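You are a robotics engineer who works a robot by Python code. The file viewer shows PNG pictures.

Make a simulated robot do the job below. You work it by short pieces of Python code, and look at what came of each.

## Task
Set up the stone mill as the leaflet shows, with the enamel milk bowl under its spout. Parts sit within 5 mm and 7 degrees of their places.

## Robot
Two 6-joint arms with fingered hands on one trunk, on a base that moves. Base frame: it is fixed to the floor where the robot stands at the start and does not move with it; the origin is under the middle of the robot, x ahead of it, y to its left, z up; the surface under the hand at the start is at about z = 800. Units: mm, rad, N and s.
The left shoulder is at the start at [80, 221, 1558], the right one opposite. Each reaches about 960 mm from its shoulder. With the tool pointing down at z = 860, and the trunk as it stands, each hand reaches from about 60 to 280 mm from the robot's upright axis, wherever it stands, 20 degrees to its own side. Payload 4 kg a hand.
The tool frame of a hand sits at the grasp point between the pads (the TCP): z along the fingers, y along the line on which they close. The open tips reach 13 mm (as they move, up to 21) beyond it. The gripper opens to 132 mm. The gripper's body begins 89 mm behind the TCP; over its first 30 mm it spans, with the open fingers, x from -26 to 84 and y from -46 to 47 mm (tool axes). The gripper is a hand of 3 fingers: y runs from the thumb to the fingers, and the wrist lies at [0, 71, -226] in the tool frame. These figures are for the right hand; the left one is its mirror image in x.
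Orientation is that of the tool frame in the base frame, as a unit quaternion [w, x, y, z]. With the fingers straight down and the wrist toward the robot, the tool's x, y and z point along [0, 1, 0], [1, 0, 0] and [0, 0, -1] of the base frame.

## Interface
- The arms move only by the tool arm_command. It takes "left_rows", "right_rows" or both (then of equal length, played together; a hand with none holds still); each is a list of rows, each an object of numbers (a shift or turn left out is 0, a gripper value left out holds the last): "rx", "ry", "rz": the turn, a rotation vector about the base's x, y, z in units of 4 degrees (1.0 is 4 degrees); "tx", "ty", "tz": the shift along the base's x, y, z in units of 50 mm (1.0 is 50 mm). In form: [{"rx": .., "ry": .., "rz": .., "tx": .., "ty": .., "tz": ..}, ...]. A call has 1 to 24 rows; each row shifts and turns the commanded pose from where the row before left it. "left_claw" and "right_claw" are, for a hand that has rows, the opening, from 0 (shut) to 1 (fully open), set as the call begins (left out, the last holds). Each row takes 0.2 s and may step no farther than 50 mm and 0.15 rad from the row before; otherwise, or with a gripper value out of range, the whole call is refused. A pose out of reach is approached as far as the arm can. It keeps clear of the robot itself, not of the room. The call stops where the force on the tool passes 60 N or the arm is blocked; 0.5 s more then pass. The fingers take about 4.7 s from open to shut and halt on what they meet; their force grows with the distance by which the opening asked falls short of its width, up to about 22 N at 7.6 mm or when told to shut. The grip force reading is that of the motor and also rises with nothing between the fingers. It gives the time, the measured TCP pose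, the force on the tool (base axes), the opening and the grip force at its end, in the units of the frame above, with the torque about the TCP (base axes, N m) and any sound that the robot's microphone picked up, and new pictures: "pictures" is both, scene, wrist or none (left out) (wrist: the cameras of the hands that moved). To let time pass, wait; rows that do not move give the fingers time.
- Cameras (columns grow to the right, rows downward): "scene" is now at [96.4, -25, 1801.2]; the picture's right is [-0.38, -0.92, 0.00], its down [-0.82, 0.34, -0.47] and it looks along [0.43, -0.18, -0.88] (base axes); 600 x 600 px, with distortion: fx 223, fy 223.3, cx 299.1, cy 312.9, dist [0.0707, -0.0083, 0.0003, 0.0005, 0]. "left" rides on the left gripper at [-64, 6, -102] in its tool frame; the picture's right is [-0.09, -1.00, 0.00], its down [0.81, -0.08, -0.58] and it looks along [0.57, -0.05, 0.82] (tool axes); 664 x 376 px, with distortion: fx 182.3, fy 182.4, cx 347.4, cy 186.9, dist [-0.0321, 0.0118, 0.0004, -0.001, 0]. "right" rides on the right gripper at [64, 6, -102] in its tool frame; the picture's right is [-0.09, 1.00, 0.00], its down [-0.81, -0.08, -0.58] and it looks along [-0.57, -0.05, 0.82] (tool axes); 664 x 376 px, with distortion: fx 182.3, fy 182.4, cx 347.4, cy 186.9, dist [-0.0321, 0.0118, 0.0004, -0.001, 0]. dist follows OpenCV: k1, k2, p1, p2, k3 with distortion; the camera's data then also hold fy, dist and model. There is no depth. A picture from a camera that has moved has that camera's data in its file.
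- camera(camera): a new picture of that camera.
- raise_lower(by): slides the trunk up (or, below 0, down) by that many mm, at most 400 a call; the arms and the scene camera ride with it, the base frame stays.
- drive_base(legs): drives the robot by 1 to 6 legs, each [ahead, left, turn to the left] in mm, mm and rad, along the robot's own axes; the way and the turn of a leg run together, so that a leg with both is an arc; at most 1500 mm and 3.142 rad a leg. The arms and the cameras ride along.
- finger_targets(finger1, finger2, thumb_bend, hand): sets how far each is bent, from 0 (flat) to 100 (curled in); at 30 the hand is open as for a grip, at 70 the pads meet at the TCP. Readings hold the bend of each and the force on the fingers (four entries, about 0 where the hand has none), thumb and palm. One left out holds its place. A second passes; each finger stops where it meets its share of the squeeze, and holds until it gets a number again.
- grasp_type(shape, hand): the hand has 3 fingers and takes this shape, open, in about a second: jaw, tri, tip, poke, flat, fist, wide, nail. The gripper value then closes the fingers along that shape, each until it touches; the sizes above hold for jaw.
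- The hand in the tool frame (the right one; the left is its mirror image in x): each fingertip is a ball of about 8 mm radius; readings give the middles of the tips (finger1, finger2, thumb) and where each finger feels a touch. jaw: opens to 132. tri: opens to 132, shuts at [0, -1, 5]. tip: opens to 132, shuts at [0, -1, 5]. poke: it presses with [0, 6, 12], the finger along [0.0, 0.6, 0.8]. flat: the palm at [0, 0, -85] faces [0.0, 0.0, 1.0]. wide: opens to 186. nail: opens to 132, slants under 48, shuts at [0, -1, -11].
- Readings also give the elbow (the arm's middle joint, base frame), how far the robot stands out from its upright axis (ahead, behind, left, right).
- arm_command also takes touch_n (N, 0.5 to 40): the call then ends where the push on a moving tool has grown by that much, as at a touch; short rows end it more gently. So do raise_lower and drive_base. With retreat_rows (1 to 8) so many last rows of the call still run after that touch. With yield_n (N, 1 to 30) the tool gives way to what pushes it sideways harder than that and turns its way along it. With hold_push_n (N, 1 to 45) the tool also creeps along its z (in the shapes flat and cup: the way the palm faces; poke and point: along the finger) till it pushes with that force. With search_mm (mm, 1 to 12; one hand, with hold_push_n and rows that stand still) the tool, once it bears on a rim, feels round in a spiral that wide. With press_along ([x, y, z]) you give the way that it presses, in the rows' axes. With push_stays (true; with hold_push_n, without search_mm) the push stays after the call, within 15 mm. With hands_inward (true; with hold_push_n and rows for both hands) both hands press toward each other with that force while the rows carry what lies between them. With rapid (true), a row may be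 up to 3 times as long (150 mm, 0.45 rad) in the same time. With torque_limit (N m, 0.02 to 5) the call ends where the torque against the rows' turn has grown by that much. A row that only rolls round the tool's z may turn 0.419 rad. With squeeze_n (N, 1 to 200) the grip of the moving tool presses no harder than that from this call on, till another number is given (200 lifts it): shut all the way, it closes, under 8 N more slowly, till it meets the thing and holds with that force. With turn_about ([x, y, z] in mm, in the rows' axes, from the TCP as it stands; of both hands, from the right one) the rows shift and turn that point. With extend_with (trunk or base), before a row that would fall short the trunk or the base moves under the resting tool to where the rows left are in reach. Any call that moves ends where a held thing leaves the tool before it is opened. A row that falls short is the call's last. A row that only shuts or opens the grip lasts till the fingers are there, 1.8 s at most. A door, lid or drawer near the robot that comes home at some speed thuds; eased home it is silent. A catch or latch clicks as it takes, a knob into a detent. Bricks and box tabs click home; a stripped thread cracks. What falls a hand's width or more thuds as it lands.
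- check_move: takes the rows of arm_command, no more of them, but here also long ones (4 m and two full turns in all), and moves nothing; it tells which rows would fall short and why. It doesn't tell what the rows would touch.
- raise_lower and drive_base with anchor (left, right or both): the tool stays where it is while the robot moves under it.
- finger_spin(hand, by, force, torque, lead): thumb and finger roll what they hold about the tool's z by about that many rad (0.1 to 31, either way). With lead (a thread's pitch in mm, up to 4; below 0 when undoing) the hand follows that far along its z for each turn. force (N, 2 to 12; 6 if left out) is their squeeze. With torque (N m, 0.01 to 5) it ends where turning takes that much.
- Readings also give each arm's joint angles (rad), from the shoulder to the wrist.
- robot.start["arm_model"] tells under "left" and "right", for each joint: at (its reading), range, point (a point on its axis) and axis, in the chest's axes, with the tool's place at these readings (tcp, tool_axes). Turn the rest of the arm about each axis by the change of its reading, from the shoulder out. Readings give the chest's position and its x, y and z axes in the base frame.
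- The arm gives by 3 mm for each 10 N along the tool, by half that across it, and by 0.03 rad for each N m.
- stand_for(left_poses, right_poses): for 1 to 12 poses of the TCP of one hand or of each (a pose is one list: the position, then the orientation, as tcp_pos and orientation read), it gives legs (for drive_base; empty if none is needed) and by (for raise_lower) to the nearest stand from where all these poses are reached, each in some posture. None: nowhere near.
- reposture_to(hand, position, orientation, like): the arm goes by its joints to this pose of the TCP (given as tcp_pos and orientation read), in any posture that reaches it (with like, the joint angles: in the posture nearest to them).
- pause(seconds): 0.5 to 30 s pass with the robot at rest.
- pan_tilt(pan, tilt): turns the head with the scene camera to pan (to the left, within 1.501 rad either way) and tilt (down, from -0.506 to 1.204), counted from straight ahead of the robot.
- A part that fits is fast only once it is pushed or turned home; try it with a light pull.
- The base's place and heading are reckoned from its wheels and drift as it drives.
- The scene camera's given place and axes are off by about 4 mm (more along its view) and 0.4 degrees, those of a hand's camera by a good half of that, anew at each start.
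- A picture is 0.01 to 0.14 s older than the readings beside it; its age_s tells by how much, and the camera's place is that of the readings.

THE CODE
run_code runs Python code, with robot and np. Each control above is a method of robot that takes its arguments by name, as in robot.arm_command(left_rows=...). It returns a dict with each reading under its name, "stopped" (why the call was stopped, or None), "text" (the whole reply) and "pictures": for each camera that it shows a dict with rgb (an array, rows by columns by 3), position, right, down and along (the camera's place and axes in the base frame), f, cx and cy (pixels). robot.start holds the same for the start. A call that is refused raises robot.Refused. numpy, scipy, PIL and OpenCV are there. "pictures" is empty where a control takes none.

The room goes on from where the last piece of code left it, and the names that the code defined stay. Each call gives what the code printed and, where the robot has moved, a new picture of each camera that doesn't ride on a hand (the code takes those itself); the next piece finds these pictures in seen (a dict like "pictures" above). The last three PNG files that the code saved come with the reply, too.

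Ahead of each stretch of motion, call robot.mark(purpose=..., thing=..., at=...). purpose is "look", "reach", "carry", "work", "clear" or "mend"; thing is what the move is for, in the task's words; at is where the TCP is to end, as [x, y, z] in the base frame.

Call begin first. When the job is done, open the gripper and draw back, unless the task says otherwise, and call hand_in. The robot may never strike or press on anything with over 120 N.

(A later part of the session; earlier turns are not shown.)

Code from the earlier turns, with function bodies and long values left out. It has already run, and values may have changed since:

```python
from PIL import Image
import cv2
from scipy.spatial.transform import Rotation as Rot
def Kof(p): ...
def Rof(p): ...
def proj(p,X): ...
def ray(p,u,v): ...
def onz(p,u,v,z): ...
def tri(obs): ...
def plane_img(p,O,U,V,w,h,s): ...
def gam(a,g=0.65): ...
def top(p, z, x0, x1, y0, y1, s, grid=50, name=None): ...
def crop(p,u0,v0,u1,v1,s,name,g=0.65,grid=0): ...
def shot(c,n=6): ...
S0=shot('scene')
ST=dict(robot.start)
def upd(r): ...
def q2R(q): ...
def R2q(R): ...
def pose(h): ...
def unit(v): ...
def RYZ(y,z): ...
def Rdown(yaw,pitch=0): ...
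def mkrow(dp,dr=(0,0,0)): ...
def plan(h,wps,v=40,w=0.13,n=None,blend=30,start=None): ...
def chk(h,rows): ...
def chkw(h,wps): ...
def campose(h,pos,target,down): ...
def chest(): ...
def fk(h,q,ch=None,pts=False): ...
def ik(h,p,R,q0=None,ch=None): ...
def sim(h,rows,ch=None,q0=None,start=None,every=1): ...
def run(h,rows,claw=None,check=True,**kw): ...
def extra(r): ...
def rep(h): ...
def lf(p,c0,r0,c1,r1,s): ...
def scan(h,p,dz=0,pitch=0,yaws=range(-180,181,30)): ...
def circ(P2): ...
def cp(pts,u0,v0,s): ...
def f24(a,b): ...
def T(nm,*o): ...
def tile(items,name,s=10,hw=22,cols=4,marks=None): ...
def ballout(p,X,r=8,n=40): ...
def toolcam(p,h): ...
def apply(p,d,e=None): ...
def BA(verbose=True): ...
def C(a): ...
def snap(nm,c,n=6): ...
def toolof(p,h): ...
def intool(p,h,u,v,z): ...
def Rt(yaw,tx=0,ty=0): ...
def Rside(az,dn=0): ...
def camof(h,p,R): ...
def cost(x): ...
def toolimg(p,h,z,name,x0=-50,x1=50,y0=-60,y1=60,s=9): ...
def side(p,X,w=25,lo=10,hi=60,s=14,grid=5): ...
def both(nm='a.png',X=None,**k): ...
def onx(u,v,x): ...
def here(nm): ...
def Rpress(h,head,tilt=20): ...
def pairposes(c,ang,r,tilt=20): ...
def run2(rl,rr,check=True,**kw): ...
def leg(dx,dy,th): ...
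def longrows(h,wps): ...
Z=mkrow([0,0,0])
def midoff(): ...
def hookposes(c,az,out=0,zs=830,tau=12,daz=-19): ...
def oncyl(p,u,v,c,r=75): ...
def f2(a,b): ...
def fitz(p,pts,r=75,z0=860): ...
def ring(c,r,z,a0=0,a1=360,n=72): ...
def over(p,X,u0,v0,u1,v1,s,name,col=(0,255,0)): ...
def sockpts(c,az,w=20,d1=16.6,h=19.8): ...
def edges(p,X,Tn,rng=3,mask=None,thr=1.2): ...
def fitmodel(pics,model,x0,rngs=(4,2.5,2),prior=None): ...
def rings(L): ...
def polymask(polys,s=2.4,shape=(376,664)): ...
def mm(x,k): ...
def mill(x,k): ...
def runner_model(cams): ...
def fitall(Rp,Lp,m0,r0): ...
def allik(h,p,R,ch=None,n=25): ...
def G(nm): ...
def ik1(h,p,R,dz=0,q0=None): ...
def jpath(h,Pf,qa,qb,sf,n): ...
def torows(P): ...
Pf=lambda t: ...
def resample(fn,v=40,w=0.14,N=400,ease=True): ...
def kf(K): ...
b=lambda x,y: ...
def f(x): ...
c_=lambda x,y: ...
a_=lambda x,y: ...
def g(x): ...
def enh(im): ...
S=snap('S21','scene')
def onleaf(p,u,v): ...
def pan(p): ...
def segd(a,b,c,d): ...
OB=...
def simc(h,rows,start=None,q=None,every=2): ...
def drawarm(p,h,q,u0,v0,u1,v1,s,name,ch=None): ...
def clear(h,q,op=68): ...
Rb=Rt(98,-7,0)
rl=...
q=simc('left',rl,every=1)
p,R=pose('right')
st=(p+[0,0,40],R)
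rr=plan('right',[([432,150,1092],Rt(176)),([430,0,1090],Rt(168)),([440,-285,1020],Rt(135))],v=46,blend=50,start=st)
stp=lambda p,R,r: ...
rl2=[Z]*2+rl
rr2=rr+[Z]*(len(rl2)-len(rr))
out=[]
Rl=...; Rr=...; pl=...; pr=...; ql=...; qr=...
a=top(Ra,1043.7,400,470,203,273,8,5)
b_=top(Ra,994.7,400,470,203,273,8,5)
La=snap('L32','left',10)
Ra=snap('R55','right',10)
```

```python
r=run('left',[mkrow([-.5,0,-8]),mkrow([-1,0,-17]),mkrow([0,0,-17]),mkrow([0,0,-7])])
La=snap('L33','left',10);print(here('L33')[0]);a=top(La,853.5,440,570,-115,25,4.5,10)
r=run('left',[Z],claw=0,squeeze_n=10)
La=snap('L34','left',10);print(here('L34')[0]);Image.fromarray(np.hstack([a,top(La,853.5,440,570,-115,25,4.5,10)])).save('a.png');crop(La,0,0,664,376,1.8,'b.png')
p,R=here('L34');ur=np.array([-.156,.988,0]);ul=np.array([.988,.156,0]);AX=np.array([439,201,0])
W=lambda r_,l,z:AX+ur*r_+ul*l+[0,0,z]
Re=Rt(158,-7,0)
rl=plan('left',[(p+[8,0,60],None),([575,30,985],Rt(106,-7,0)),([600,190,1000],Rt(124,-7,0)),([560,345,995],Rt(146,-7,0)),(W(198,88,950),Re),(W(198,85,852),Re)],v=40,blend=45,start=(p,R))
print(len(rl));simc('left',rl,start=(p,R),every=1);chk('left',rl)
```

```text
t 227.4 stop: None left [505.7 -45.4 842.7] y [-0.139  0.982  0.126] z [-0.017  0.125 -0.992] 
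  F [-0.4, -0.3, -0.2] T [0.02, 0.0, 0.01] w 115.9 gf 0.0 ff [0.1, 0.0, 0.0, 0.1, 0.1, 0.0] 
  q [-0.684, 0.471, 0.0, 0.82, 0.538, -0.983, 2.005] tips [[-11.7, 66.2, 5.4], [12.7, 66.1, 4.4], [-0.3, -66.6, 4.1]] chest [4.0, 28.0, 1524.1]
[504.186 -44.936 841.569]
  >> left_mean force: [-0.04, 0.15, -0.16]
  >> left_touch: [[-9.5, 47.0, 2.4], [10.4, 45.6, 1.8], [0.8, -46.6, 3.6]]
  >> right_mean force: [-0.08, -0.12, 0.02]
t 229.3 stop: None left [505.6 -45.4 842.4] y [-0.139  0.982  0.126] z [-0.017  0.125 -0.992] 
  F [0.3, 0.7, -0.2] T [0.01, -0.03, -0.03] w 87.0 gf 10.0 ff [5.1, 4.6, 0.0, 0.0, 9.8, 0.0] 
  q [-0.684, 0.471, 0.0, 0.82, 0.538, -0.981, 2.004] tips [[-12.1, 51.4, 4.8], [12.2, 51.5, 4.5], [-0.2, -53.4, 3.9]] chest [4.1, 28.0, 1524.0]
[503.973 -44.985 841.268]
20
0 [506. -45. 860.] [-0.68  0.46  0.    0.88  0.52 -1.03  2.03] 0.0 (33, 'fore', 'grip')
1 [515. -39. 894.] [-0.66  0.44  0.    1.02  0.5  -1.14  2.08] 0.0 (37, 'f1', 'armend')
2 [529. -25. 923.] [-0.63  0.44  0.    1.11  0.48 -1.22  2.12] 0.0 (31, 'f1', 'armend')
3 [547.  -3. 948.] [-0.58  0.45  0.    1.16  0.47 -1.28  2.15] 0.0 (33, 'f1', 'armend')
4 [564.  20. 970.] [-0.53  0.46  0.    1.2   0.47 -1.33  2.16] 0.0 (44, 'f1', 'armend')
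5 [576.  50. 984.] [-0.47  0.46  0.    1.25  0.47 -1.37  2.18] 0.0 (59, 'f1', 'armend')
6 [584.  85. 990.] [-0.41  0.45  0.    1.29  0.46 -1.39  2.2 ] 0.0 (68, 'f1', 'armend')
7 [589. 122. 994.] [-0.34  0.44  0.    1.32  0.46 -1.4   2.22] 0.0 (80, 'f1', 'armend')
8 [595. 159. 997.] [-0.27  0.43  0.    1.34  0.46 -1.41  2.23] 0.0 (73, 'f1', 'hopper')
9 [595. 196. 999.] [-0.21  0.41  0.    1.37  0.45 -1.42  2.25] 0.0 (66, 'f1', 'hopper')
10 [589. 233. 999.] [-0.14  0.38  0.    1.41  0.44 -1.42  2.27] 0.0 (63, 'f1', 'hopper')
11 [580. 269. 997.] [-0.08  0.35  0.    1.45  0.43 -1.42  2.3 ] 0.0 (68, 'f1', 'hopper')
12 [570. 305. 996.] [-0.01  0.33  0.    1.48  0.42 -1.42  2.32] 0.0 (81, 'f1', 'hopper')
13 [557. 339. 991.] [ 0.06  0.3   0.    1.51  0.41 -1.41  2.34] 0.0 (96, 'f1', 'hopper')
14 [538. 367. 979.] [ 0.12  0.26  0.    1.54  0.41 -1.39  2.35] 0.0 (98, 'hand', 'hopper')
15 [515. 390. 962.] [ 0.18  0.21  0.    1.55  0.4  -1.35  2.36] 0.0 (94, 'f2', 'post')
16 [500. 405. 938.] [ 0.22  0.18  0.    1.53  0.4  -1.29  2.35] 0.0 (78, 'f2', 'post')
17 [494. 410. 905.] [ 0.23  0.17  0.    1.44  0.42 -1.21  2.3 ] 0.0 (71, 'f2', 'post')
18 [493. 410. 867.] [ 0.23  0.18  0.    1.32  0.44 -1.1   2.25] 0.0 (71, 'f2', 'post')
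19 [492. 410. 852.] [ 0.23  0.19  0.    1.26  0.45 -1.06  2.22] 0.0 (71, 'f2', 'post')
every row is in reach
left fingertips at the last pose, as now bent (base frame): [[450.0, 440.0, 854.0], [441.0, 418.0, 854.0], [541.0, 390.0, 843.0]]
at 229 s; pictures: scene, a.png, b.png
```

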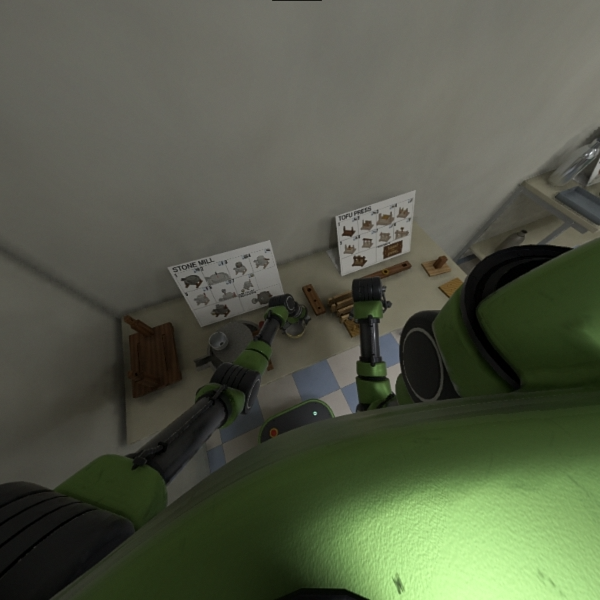

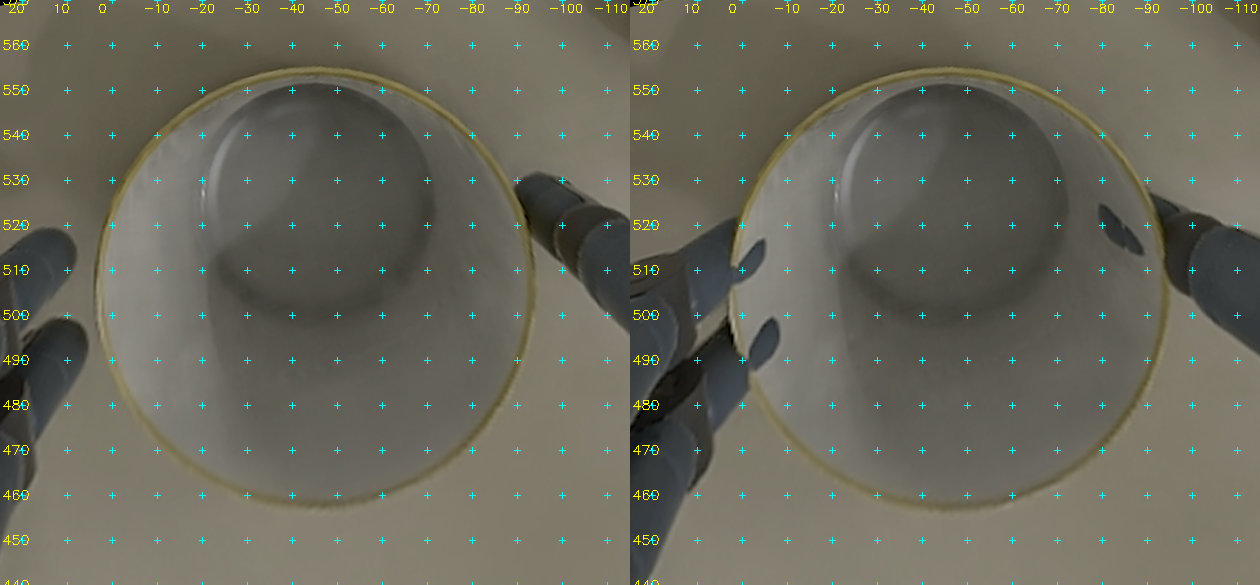

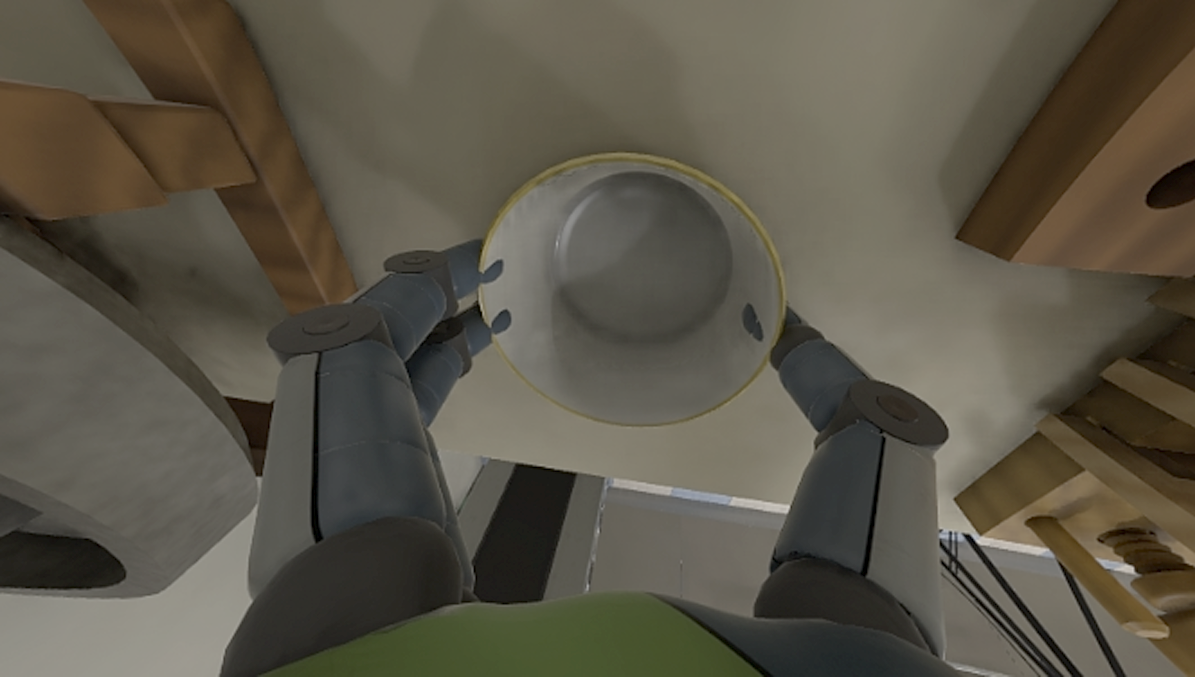

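```python
robot.mark(purpose='carry',thing='enamel milk bowl',at=[411,376,842])
r=run('left',rl)
La=snap('L35','left',10);print(here('L35')[0]);crop(La,0,0,664,376,1.8,'b.png')
top(La,915,350,560,270,480,5,10,'a.png');
```

```text
>> left_touch: [[-9.9, 47.2, 2.3], [11.6, 46.3, 1.8], [1.4, -47.3, 3.0]]
t 234.3 stop: None left [491.7 410.5 852.8] y [-0.919  0.374  0.121] z [-0.112  0.048 -0.993] 
  F [0.4, -0.8, -0.5] T [-0.02, 0.02, 0.02] w 86.7 gf 10.0 ff [4.8, 4.5, 0.0, 0.0, 9.8, 0.0] 
  q [0.23, 0.169, 0.0, 1.295, 0.447, -1.07, 2.231] tips [[-12.1, 51.4, 4.8], [12.2, 51.5, 4.5], [-0.2, -53.4, 3.9]] chest [3.7, 30.8, 1523.7]
[491.898 409.499 852.184]
at 234 s; pictures: scene, b.png, a.png
```

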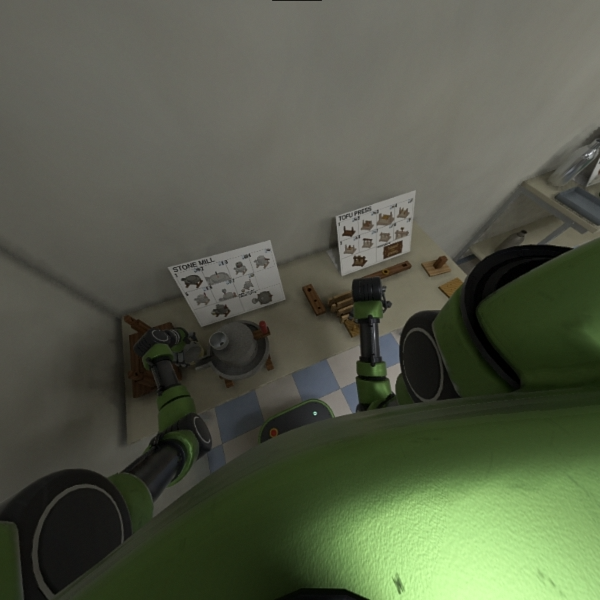

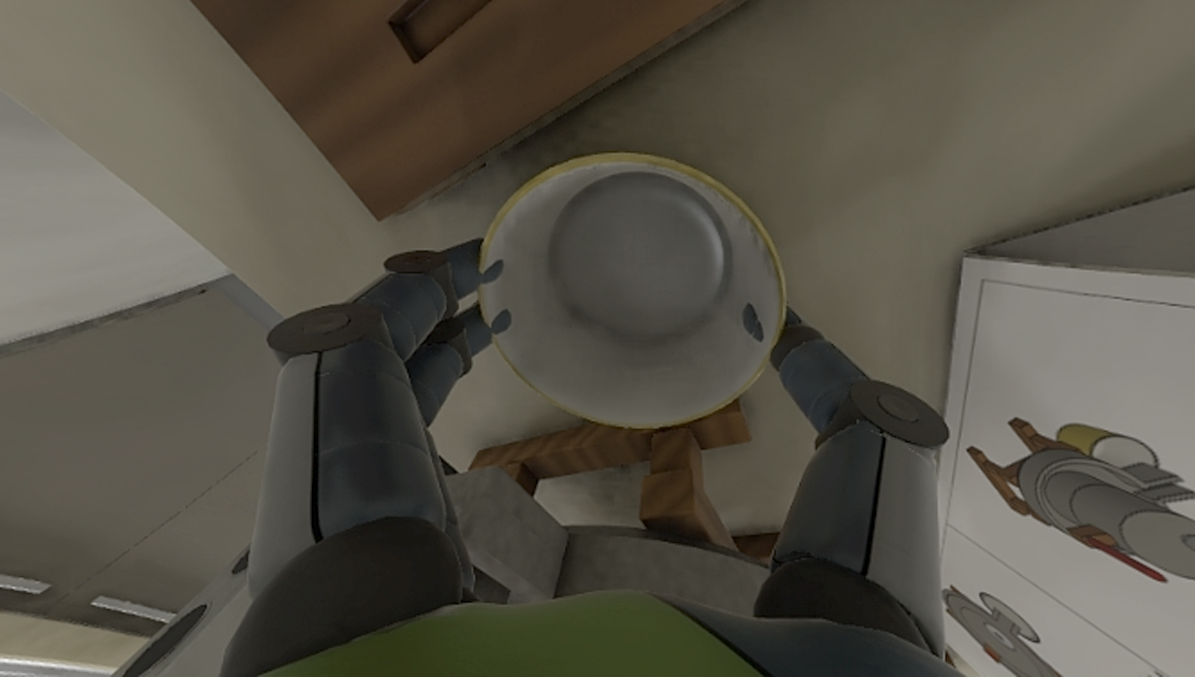

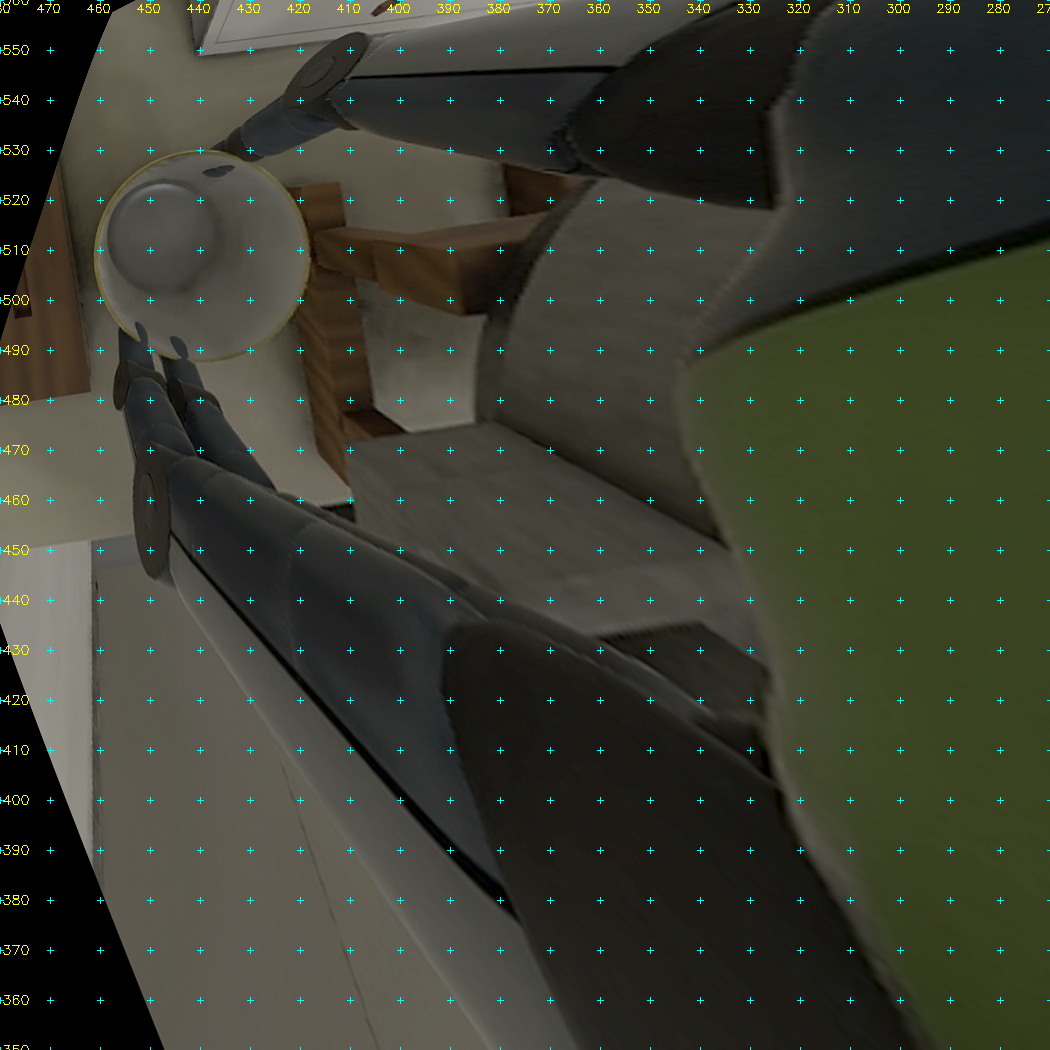

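```python
p,R=here('L35')
rl=plan('left',[(W(195,16,850),None),([410.2,375.1,847],None)],v=14,blend=10,start=(p,R))
r=run('left',rl)
La=snap('L36','left',10);print(here('L36')[0]);crop(La,0,0,664,376,1.8,'b.png');zc=here('L36')[0][2]
Image.fromarray(np.hstack([enh(top(La,zc+12,350,475,300,435,5,10)),enh(top(La,887,350,475,300,435,5,10))])).save('a.png')
Image.fromarray(enh(top(La,824,310,550,255,480,4,10))).save('c.png')
```

```text
>> left_touch: [[-10.0, 46.8, 2.2], [11.8, 46.0, 1.7], [1.1, -45.8, 2.8]]
t 236.3 stop: None left [410.3 373.8 848.2] y [-0.919  0.374  0.121] z [-0.112  0.048 -0.993] 
  F [0.6, -0.4, -0.8] T [-0.02, -0.02, 0.04] w 86.7 gf 9.9 ff [4.8, 4.5, 0.1, 0.0, 9.7, 0.0] 
  q [0.223, -0.072, 0.0, 1.566, 0.438, -1.091, 2.25] tips [[-12.1, 51.4, 4.8], [12.2, 51.5, 4.5], [-0.2, -53.4, 3.9]] chest [2.7, 31.2, 1522.9]
[410.624 374.499 848.34 ]
at 236 s; pictures: scene, b.png, a.png, c.png
```

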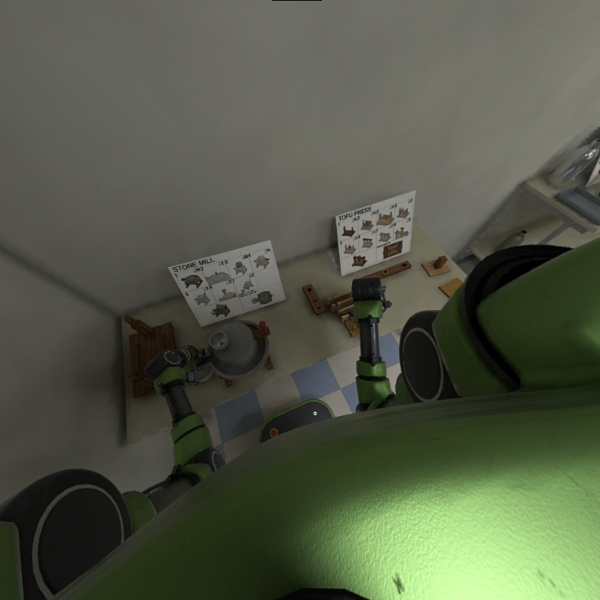

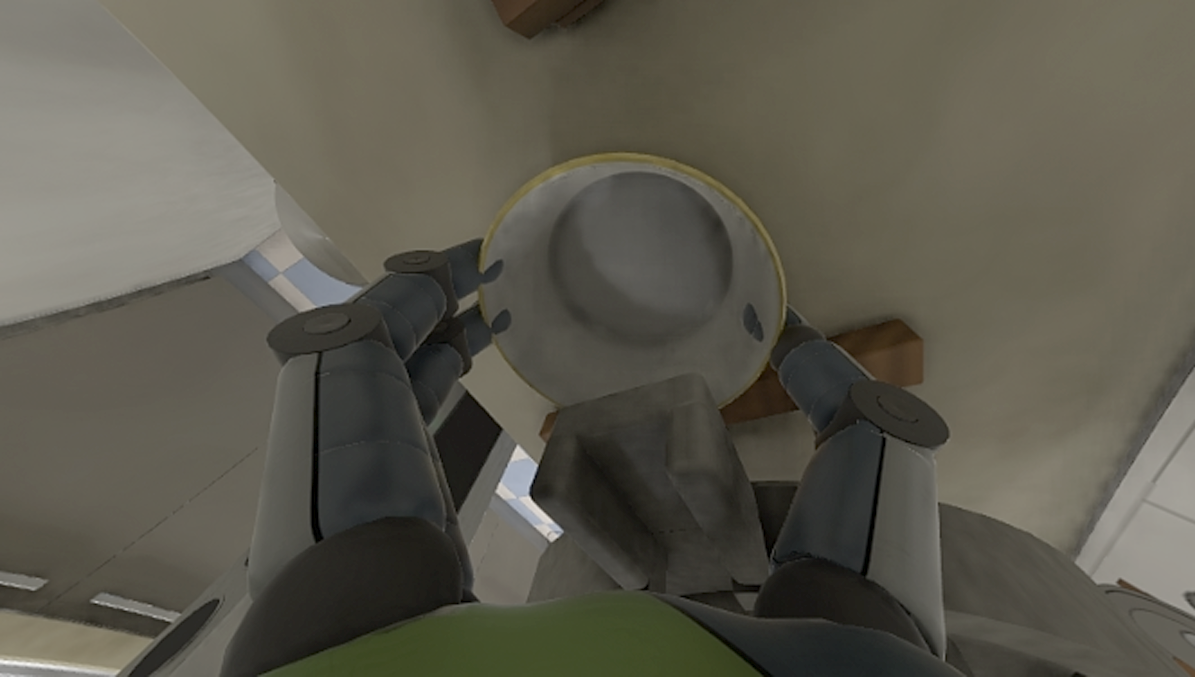

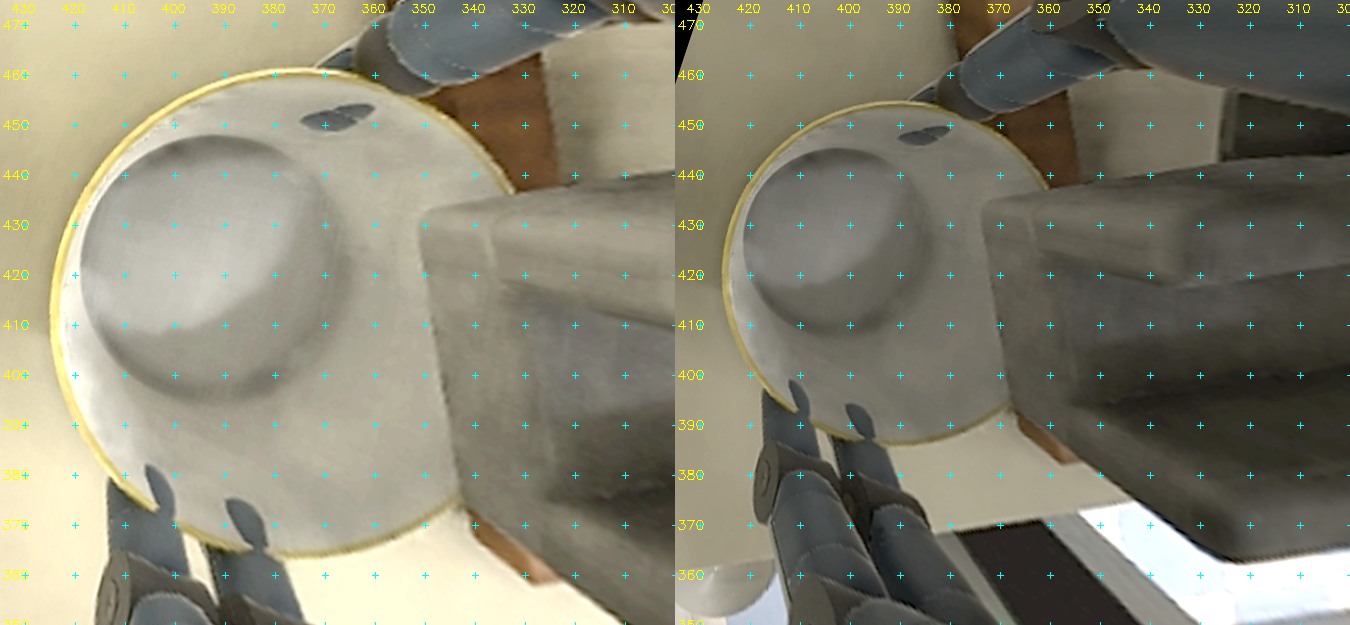

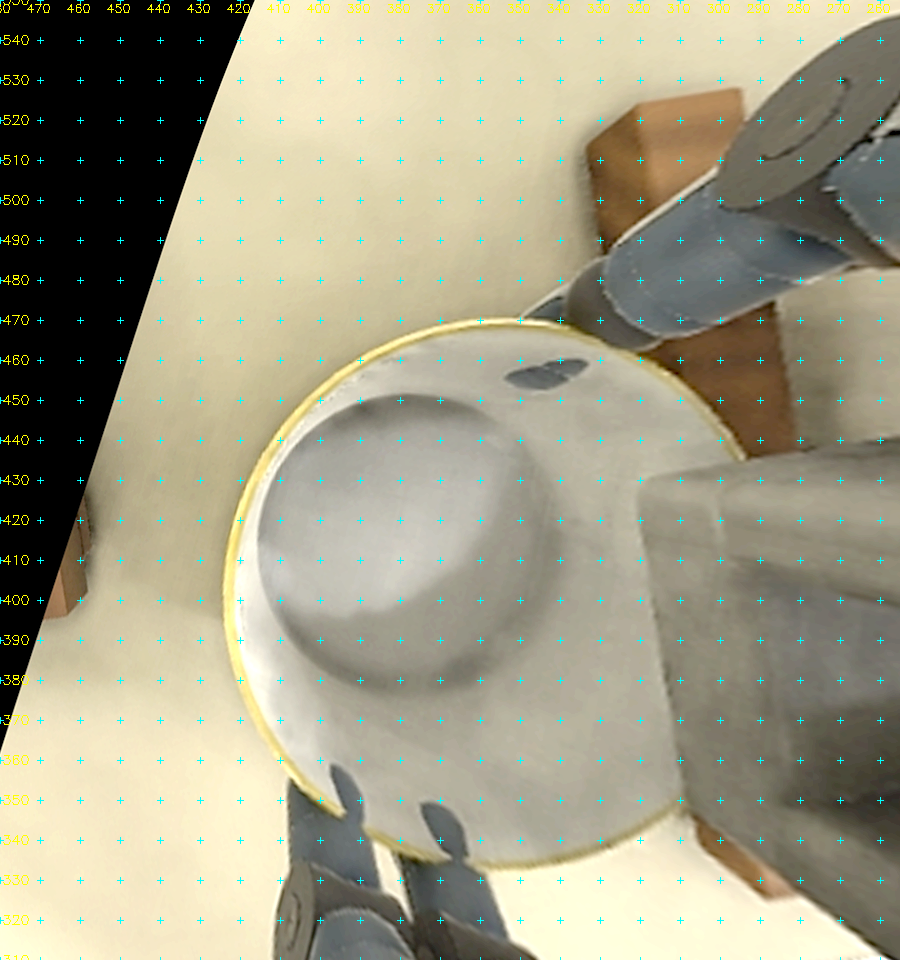

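```python
r=run('left',[mkrow([.2,.6,-2]),mkrow([.1,.5,-2])]+[mkrow([0,0,-1])]*6,touch_n=2)
La=snap('L37','left',10);print(here('L37')[0])
Image.fromarray(np.hstack([enh(top(La,853.5,350,475,300,435,5,10)),enh(top(La,887,350,475,300,435,5,10))])).save('a.png')
p,R=pose('left')
rl=[Z]*4+plan('left',[(p+[-3,8,105],None),([335,395,1040],Rt(150,-3,0))],v=32,blend=25);simc('left',rl);chk('left',rl)
```

```text
>> left_touch: [[-9.2, 46.1, 2.2], [11.3, 45.7, 2.4], [0.9, -46.3, 2.9]]
  >> stopped in row 8 (left hand): the force on the tool changed by as much as was asked; the commanded pose now lies on the row's line, as far along as the tool got
t 238.3 stop: stopped in row 8 (left hand): the force on the tool changed by as much as was asked; the commanded pose now lies on the row's line, as far along as the tool got left [411.6 376.7 842. ] y [-0.919  0.374  0.122] z [-0.113  0.047 -0.992] 
  F [0.5, -0.2, -1.0] T [-0.01, -0.01, 0.01] w 86.4 gf 9.8 ff [5.0, 4.7, 0.1, 0.0, 10.0, 0.0] 
  q [0.225, -0.066, 0.0, 1.538, 0.443, -1.073, 2.239] tips [[-12.1, 51.4, 4.8], [12.2, 51.5, 4.5], [-0.2, -53.4, 3.9]] chest [3.0, 31.6, 1522.8]
[410.165 374.135 841.131]
0 [412. 377. 842.] [ 0.22 -0.05  0.    1.52  0.44 -1.08  2.24] 0.0 (58, 'hand', 'hopper')
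2 [412. 377. 842.] [ 0.22 -0.05  0.    1.52  0.44 -1.08  2.24] 0.0 (58, 'hand', 'hopper')
4 [411. 378. 856.] [ 0.23 -0.06  0.    1.57  0.43 -1.12  2.26] 0.0 (57, 'hand', 'hopper')
6 [410. 382. 913.] [ 0.24 -0.07  0.    1.75  0.41 -1.27  2.32] 0.0 (59, 'hand', 'hopper')
8 [395. 387. 965.] [ 0.28 -0.1   0.    1.92  0.43 -1.43  2.32] 0.0 (74, 'hand', 'hopper')
10 [ 360.  392. 1009.] [ 0.36 -0.16  0.    2.11  0.51 -1.58  2.25] 0.0 (77, 'th', 'hopper')
12 [ 335.  395. 1040.] [ 0.44 -0.18  0.    2.22  0.58 -1.7   2.2 ] 0.0 (85, 'th', 'hopper')
every row is in reach
left fingertips at the last pose, as now bent (base frame): [[296.0, 431.0, 1037.0], [284.0, 410.0, 1037.0], [380.0, 369.0, 1033.0]]
at 238 s; pictures: scene, a.png
```

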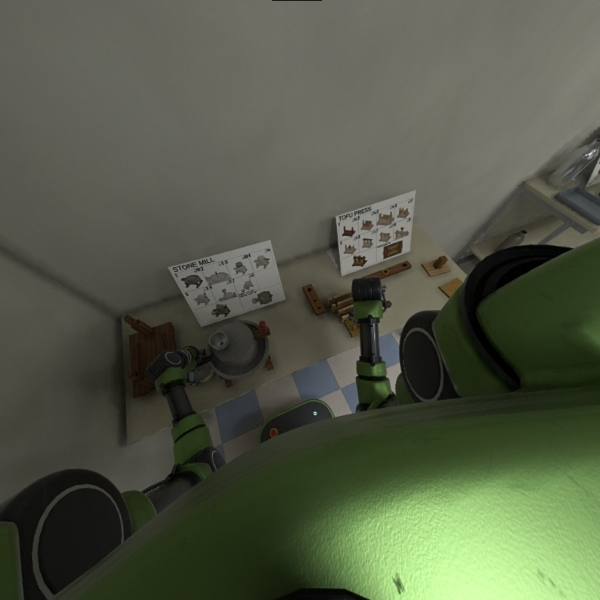

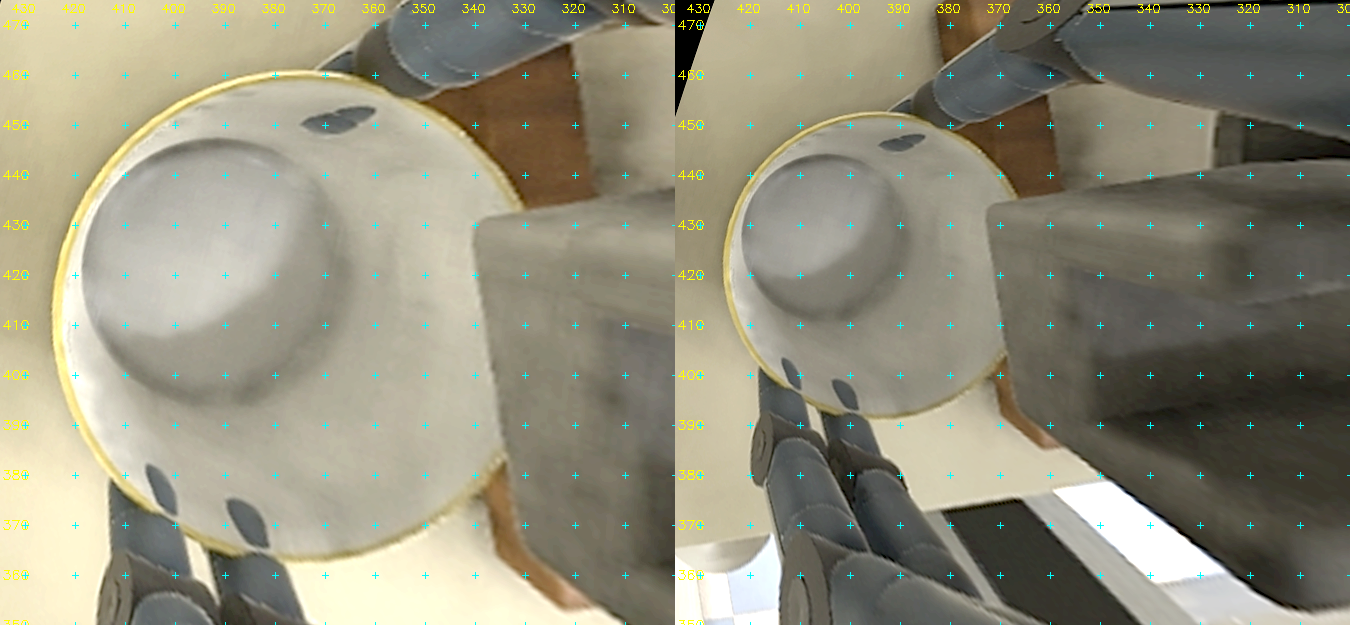

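```python
robot.mark(purpose='clear',thing='enamel milk bowl',at=[335,395,1040])
r=run('left',[Z]+rl,claw=0.88)
La=snap('L38','left',10);Ra=snap('R56','right',10);S=snap('S22','scene',12)
crop(La,0,0,664,376,1.8,'a.png');crop(S,110,270,380,450,4.5,'b.png')
Image.fromarray(np.hstack([enh(top(La,853.5,350,475,300,435,5,10)),enh(top(La,887,350,475,300,435,5,10))])).save('c.png')
```

```text
t 242.5 stop: None left [ 334.1  394.5 1040.3] y [-0.864  0.501  0.052] z [-0.044  0.028 -0.999] 
  F [0.0, -0.1, 0.5] T [0.04, -0.02, 0.01] w 115.6 gf 0.0 ff [0.1, 0.0, 0.1, 0.0, 0.1, 0.1] 
  q [0.449, -0.192, 0.0, 2.238, 0.583, -1.703, 2.192] tips [[-12.1, 65.4, 4.6], [12.0, 65.9, 5.7], [-0.1, -67.1, 4.4]] chest [2.3, 31.3, 1522.9]
at 243 s; pictures: scene, a.png, b.png, c.png
```

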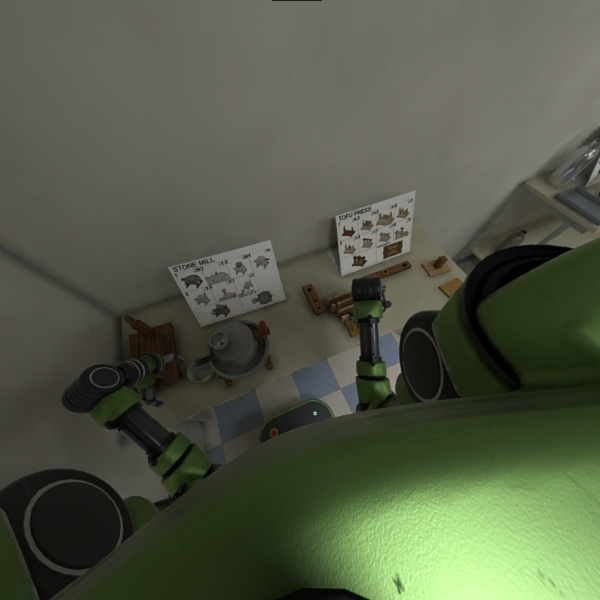

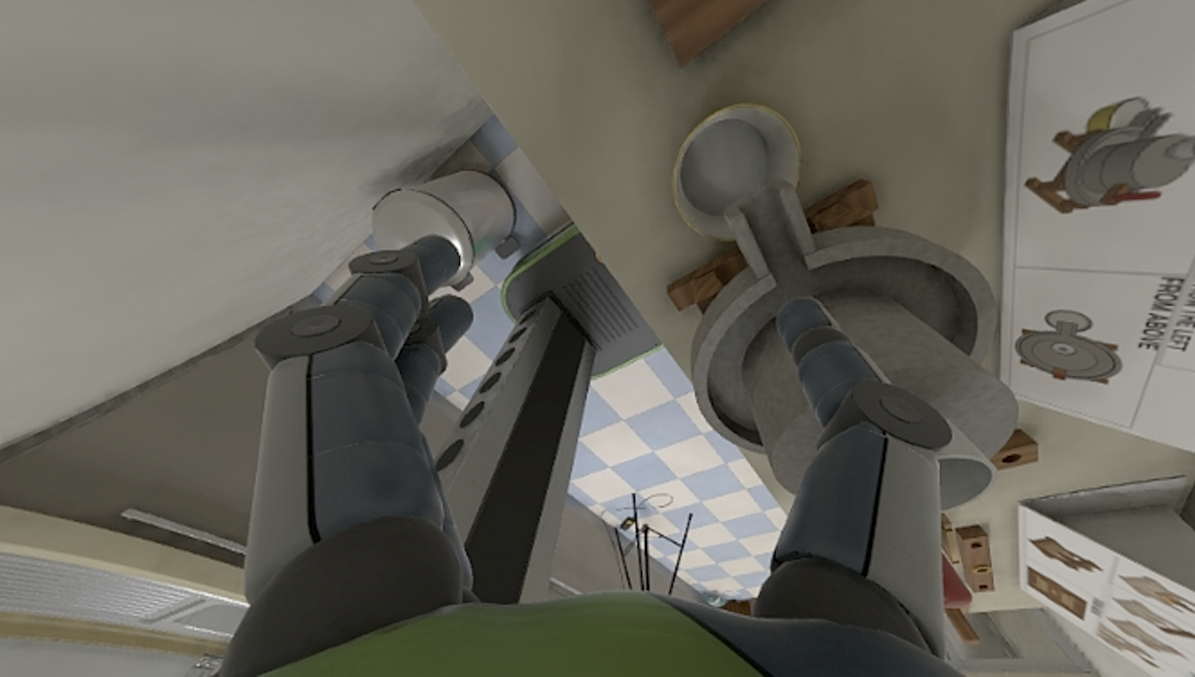

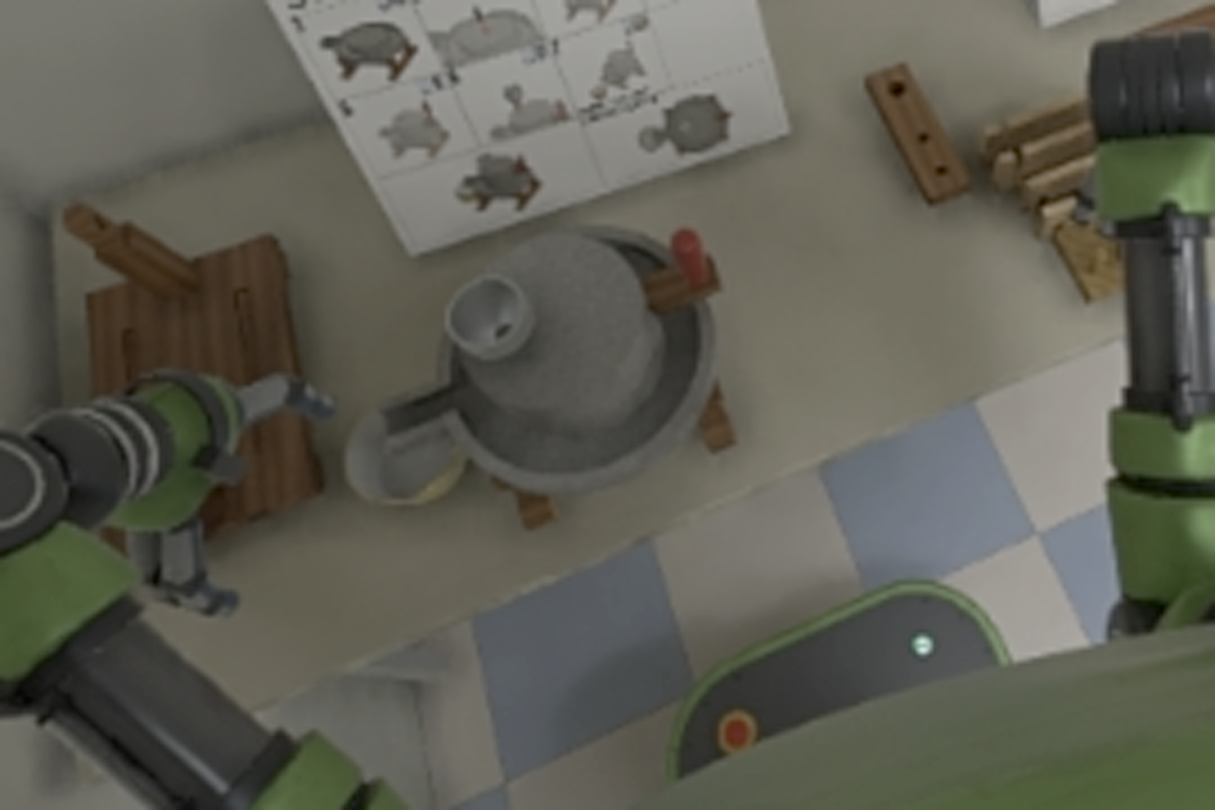

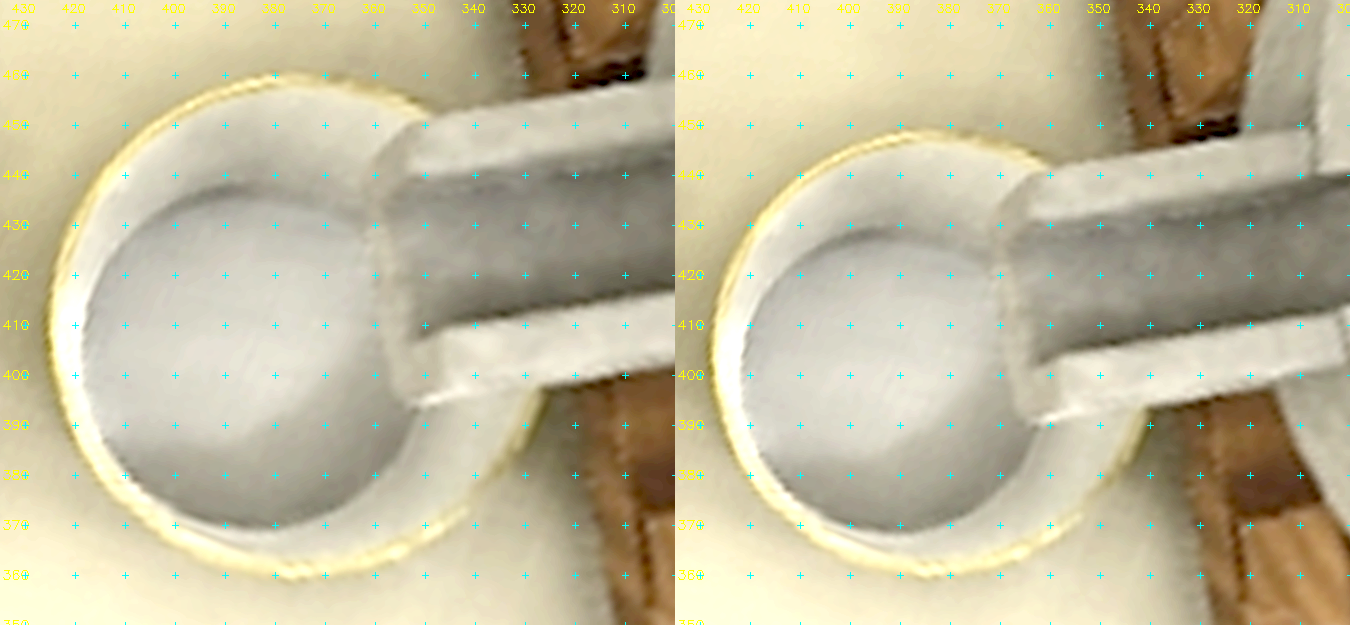

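```python
Xs=np.vstack([ring([440,202.5],75,994.7),ring([440,202.5],122,915),ring([435,238.5],28.5,1043.7,n=30),ring([457.7,82.3],11,1046,n=14),ring([457.7,82.3],10,976.5,n=14),ring([412,376],49,853.5,n=40)])
over(S,Xs,175,305,285,400,10,'a.png');over(Ra,Xs,490,200,664,376,6,'b.png')
Image.fromarray(np.vstack([top(S0,805,250,900,-900,750,.8,0),top(S,805,250,900,-900,750,.8,0)])).save('c.png')
```

```text
at 243 s; pictures: a.png, b.png, c.png
```

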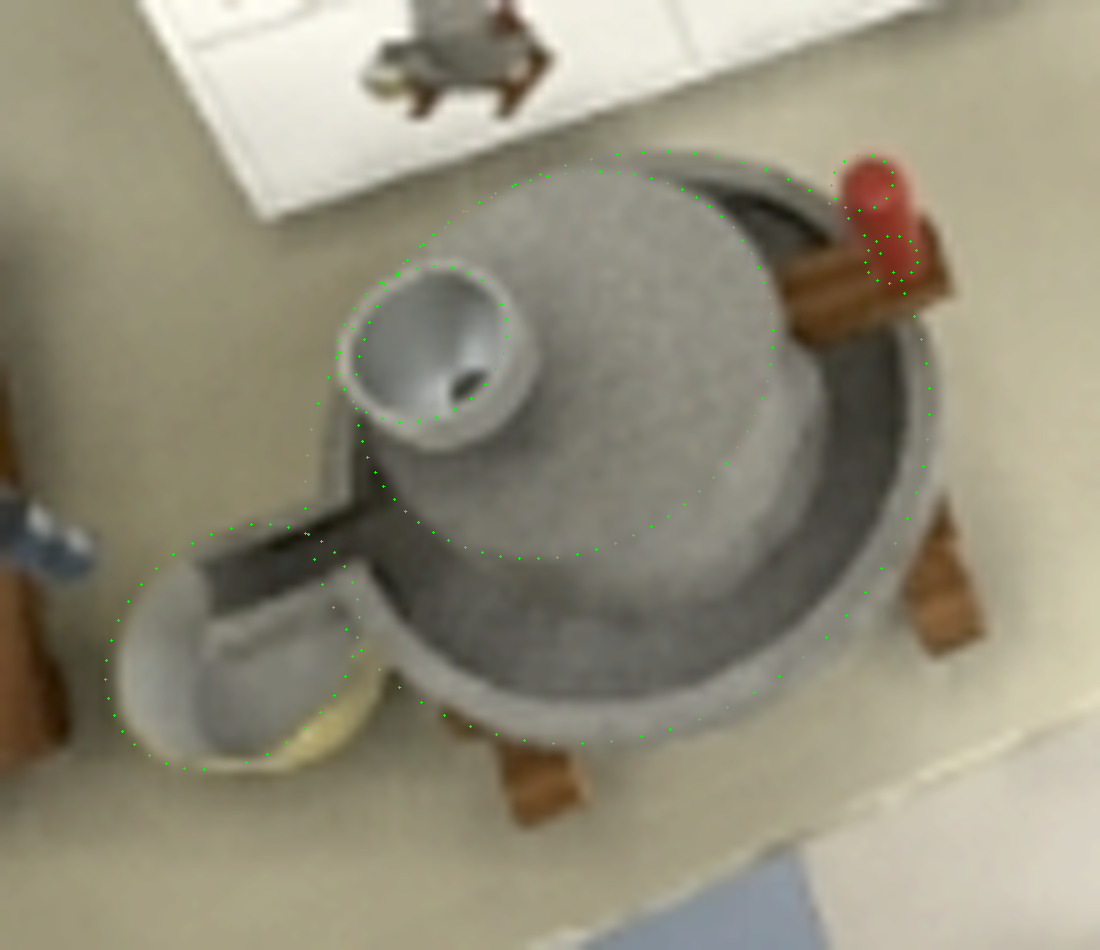

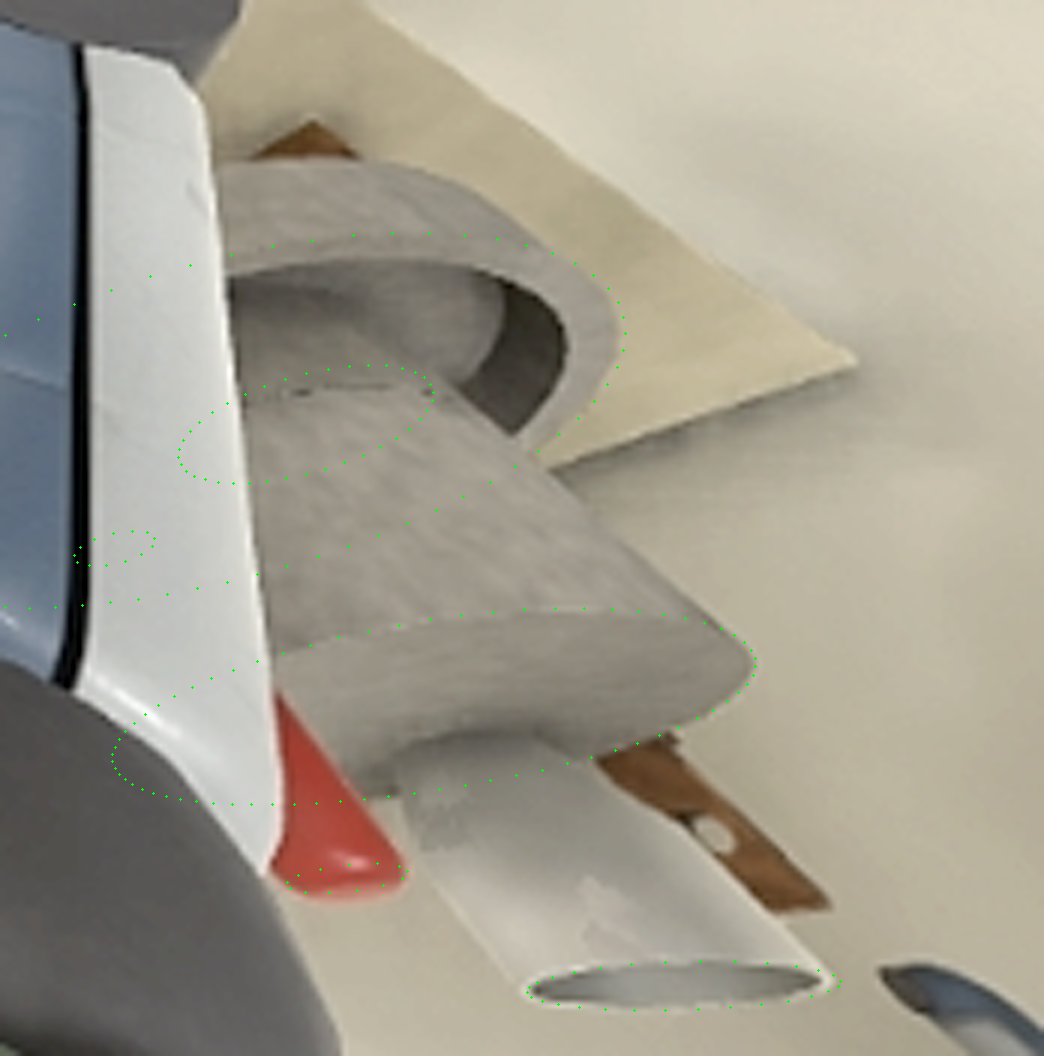

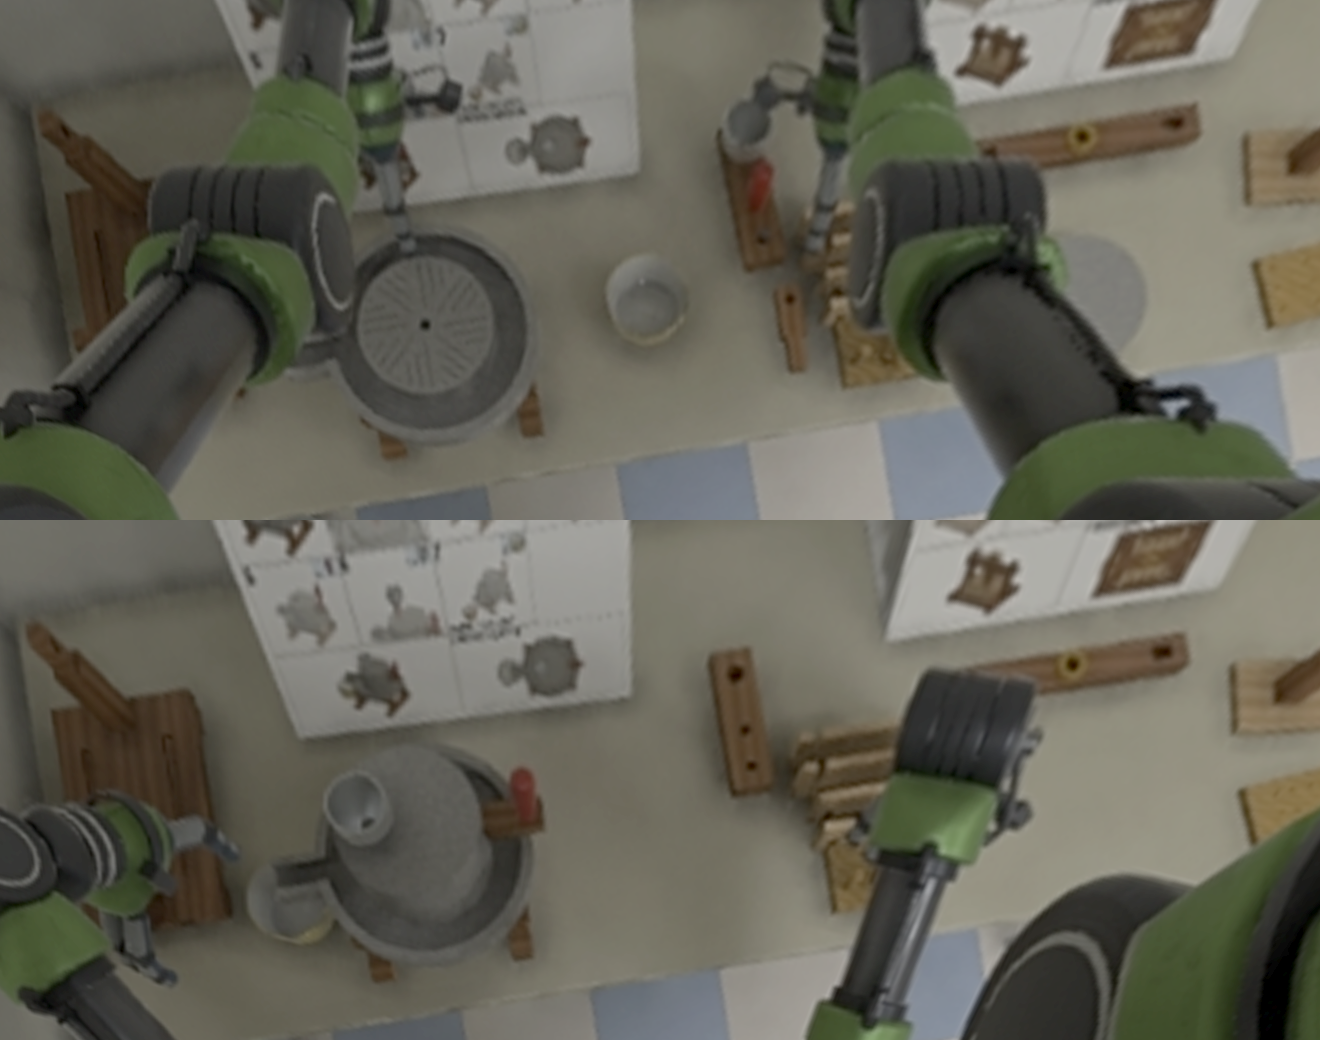

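Request:
hand_in()

```text
Handed in.
```

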